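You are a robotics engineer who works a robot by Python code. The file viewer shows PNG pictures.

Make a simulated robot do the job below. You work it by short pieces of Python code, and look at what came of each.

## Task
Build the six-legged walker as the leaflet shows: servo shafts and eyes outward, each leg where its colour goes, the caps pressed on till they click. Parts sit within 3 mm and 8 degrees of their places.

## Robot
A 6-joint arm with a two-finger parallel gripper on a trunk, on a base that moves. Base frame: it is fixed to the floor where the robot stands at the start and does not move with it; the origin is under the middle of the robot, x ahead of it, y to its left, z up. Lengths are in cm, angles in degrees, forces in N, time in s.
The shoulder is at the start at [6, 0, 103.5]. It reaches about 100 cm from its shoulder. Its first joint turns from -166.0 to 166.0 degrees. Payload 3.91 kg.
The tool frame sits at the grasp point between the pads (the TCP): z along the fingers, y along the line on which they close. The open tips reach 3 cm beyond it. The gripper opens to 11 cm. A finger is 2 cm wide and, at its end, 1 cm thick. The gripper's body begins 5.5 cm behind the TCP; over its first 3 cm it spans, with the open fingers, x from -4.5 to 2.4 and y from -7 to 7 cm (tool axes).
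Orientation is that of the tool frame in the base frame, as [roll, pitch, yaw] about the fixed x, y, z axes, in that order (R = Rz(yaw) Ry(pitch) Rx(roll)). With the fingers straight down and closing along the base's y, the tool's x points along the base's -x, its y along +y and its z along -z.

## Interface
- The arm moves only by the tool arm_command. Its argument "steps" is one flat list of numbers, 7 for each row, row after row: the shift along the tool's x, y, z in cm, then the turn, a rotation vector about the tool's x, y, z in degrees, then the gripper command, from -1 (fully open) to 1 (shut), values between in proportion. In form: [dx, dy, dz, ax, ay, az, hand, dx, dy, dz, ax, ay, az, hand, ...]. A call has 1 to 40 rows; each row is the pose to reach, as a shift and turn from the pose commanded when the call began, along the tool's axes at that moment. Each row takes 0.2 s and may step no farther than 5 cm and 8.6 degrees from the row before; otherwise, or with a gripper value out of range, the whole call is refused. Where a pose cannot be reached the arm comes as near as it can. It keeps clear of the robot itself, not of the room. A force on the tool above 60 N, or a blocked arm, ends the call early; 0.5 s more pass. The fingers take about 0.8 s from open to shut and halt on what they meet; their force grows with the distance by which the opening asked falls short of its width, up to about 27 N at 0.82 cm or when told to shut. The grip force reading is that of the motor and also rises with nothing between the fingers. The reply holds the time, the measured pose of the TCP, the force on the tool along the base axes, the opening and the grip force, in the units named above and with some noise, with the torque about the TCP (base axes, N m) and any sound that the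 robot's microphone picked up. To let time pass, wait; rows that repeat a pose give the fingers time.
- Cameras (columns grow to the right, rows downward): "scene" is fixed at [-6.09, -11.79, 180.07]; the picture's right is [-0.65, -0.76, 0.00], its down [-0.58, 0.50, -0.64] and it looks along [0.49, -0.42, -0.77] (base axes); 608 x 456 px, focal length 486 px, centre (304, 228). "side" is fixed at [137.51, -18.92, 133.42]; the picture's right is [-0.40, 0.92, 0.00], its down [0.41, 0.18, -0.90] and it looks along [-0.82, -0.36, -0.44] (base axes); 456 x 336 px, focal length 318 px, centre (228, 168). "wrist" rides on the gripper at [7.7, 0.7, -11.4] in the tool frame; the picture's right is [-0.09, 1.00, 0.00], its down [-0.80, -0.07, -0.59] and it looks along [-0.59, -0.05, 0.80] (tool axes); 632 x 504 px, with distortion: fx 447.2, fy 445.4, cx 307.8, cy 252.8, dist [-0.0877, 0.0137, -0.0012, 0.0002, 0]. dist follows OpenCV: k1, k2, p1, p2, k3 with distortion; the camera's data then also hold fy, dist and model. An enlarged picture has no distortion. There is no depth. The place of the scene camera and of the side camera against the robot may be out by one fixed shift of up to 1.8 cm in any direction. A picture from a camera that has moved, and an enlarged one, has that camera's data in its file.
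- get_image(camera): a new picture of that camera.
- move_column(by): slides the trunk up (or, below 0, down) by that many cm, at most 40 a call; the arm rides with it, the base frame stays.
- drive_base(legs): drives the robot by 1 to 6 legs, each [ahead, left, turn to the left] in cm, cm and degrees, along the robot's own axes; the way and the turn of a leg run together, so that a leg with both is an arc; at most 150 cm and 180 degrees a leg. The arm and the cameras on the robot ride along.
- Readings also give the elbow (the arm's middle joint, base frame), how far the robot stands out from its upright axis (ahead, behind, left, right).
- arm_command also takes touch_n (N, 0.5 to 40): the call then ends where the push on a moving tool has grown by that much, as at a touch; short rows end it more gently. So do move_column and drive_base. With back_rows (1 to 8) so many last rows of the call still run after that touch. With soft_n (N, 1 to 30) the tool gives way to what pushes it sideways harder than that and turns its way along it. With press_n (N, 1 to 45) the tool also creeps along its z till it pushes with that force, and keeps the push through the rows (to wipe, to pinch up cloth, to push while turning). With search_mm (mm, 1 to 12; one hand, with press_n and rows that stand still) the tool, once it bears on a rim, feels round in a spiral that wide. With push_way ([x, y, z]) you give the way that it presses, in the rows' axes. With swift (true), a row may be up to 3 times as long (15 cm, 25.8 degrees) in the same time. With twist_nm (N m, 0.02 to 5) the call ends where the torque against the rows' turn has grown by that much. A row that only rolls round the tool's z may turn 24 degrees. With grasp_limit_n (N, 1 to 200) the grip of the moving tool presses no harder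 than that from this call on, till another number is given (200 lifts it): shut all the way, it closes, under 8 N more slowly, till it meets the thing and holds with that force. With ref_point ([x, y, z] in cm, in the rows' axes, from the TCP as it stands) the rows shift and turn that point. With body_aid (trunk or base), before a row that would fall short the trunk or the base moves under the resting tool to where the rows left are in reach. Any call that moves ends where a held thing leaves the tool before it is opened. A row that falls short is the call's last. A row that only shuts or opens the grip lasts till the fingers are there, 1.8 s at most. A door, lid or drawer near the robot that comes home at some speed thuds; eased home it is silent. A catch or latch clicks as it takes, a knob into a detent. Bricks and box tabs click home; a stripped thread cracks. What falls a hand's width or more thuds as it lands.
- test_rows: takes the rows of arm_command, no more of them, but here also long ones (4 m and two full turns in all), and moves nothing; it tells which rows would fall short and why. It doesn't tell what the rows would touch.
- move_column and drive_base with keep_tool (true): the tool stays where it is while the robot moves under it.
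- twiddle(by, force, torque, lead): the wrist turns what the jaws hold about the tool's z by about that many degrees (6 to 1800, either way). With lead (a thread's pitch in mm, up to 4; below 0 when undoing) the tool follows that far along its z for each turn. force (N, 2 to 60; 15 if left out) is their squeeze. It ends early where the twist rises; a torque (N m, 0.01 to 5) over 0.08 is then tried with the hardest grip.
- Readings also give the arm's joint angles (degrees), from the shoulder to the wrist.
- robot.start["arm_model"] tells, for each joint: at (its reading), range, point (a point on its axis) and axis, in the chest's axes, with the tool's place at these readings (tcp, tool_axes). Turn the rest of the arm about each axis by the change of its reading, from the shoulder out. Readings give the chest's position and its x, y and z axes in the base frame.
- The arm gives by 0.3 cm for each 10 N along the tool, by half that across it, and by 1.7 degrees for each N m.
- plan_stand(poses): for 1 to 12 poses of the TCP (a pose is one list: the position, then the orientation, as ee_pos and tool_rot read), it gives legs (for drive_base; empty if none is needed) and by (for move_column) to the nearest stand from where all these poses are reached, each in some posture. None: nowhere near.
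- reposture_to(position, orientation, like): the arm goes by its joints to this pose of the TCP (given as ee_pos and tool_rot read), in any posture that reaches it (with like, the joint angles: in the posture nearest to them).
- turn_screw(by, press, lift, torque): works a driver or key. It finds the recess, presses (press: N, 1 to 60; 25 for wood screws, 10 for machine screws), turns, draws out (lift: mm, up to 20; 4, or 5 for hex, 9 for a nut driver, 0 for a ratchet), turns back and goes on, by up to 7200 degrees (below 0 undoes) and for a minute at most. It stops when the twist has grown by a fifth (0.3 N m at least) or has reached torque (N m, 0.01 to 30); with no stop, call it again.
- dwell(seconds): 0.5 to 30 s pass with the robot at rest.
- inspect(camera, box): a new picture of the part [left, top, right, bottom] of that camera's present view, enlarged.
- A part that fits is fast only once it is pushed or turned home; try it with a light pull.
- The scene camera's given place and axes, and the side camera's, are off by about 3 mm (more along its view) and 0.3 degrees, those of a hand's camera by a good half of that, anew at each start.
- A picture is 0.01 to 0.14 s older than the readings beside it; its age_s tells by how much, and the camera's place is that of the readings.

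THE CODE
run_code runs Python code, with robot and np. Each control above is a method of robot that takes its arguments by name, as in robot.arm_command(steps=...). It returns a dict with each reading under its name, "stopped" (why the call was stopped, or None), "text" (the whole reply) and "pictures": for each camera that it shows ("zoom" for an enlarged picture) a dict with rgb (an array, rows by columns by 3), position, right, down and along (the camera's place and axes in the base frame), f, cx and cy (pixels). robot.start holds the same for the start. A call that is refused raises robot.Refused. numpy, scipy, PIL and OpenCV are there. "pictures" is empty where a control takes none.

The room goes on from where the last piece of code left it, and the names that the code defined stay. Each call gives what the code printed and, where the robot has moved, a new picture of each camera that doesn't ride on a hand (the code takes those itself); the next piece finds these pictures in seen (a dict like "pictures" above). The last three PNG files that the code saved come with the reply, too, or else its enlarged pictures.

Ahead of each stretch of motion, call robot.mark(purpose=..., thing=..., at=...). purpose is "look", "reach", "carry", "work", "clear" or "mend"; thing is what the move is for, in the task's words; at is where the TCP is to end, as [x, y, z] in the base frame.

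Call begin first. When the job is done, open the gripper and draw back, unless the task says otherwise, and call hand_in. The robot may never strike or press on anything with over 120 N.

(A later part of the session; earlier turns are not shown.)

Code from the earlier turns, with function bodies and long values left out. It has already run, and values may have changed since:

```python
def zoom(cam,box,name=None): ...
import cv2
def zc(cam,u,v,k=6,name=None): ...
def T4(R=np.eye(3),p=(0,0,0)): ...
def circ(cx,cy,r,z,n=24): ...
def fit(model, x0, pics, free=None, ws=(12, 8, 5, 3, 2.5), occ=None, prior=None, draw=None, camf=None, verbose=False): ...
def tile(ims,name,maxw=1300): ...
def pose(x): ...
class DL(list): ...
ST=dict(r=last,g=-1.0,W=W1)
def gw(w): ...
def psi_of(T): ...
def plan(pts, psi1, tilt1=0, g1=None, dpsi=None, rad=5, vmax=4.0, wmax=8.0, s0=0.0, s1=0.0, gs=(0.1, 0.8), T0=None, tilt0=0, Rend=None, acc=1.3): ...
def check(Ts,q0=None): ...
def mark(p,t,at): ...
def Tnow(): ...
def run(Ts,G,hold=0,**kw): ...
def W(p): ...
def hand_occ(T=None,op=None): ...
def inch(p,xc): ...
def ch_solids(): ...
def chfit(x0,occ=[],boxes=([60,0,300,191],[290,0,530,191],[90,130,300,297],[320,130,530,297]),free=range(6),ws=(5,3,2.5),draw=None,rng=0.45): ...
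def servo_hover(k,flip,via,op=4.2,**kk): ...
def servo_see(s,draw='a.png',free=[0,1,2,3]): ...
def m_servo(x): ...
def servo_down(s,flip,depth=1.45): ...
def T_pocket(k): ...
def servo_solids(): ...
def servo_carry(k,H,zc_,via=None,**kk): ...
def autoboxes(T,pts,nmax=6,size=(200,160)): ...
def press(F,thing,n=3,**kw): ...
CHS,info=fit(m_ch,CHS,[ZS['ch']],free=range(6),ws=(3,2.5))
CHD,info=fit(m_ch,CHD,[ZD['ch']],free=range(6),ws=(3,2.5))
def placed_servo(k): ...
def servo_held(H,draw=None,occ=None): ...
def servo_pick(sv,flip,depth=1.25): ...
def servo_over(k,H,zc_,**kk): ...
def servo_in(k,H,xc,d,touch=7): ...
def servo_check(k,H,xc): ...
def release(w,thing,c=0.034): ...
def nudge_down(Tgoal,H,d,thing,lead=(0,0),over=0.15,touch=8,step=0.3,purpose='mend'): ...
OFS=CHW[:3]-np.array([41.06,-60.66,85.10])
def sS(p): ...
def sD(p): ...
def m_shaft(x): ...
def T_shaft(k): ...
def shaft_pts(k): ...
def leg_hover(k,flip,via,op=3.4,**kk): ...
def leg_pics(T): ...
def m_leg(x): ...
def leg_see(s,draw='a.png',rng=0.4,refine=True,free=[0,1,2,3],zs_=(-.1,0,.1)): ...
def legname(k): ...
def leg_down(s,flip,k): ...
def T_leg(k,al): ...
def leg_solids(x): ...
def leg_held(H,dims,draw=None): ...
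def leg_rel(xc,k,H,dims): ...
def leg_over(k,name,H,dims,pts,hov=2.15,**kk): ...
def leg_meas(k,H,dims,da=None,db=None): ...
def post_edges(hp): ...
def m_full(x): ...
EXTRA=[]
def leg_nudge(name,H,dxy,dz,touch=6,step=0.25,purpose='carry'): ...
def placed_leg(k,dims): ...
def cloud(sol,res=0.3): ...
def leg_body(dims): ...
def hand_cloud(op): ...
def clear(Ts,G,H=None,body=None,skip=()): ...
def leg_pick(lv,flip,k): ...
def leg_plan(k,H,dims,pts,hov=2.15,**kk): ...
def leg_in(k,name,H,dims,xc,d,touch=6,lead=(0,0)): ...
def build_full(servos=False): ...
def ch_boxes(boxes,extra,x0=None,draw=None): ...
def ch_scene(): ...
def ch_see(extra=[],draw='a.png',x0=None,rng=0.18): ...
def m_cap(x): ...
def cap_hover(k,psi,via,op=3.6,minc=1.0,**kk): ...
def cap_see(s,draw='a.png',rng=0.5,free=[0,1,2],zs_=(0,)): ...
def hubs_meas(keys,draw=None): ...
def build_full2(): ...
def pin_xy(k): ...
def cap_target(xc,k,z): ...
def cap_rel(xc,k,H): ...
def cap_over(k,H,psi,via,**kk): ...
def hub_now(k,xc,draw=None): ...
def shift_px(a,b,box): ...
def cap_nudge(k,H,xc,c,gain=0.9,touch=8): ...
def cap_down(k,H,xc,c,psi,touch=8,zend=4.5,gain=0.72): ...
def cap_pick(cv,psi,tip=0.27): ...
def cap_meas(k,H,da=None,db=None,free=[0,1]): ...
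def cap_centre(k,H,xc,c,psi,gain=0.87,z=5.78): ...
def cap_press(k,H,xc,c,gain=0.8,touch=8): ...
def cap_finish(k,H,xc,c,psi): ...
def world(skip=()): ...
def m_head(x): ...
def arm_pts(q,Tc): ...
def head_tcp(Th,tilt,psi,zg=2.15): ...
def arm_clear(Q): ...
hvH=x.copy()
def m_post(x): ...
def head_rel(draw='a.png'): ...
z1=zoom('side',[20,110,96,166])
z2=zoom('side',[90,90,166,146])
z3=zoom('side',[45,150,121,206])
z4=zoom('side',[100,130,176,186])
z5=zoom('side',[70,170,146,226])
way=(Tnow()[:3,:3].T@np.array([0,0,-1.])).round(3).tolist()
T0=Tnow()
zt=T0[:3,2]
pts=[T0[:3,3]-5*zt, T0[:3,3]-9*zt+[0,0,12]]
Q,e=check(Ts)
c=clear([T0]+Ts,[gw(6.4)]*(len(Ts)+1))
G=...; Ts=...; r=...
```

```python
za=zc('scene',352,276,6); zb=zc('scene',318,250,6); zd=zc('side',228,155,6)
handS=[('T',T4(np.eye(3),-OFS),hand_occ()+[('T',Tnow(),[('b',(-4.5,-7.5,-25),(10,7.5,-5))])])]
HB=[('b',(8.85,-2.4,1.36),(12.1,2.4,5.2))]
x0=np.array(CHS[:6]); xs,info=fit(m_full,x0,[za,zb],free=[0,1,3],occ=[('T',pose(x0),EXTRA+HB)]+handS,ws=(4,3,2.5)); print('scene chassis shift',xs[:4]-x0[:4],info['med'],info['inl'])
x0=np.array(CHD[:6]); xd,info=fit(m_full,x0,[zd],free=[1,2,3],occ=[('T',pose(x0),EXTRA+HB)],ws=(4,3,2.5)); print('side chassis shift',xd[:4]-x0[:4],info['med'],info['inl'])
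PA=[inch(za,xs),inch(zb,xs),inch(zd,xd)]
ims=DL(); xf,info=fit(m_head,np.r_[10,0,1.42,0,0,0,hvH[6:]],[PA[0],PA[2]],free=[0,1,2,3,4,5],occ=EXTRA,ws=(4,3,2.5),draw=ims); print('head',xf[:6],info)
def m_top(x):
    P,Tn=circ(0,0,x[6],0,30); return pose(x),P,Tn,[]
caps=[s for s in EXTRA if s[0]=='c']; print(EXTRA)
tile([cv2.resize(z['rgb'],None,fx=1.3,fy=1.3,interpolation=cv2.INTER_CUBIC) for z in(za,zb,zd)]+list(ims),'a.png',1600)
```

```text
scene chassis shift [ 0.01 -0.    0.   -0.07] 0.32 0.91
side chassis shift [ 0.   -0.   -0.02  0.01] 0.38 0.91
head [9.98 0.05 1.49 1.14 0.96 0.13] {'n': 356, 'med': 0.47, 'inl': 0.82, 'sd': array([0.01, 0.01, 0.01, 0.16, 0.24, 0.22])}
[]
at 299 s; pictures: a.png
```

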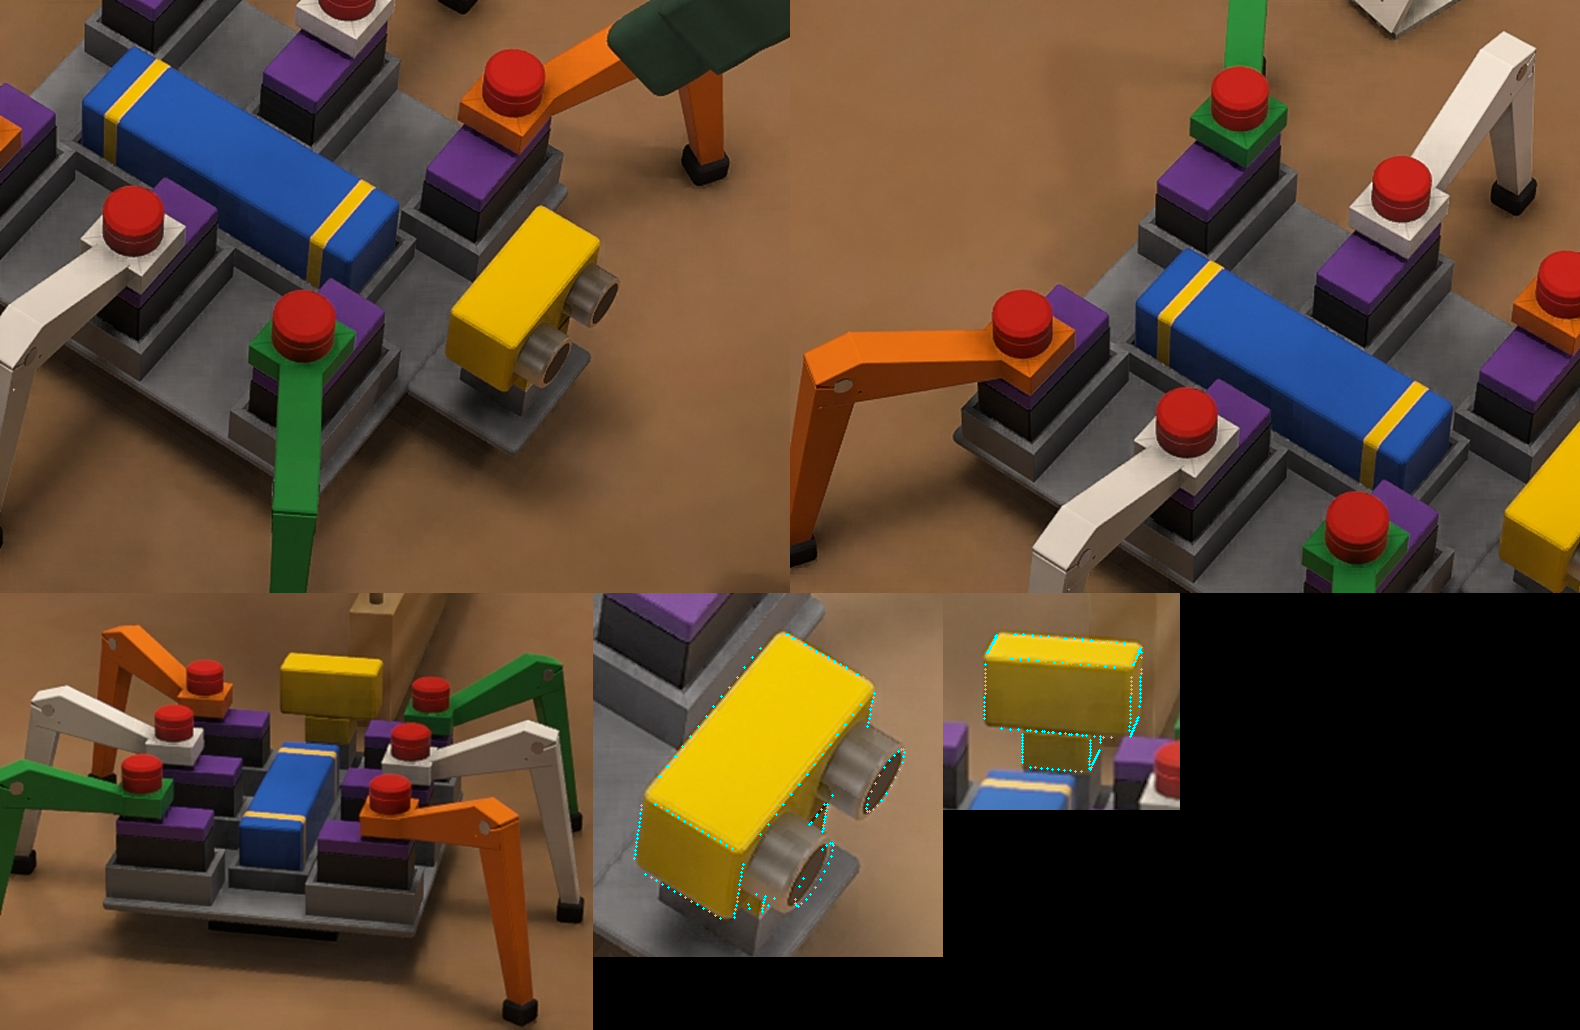

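Request:
hand_in()

```text
Handed in.
```

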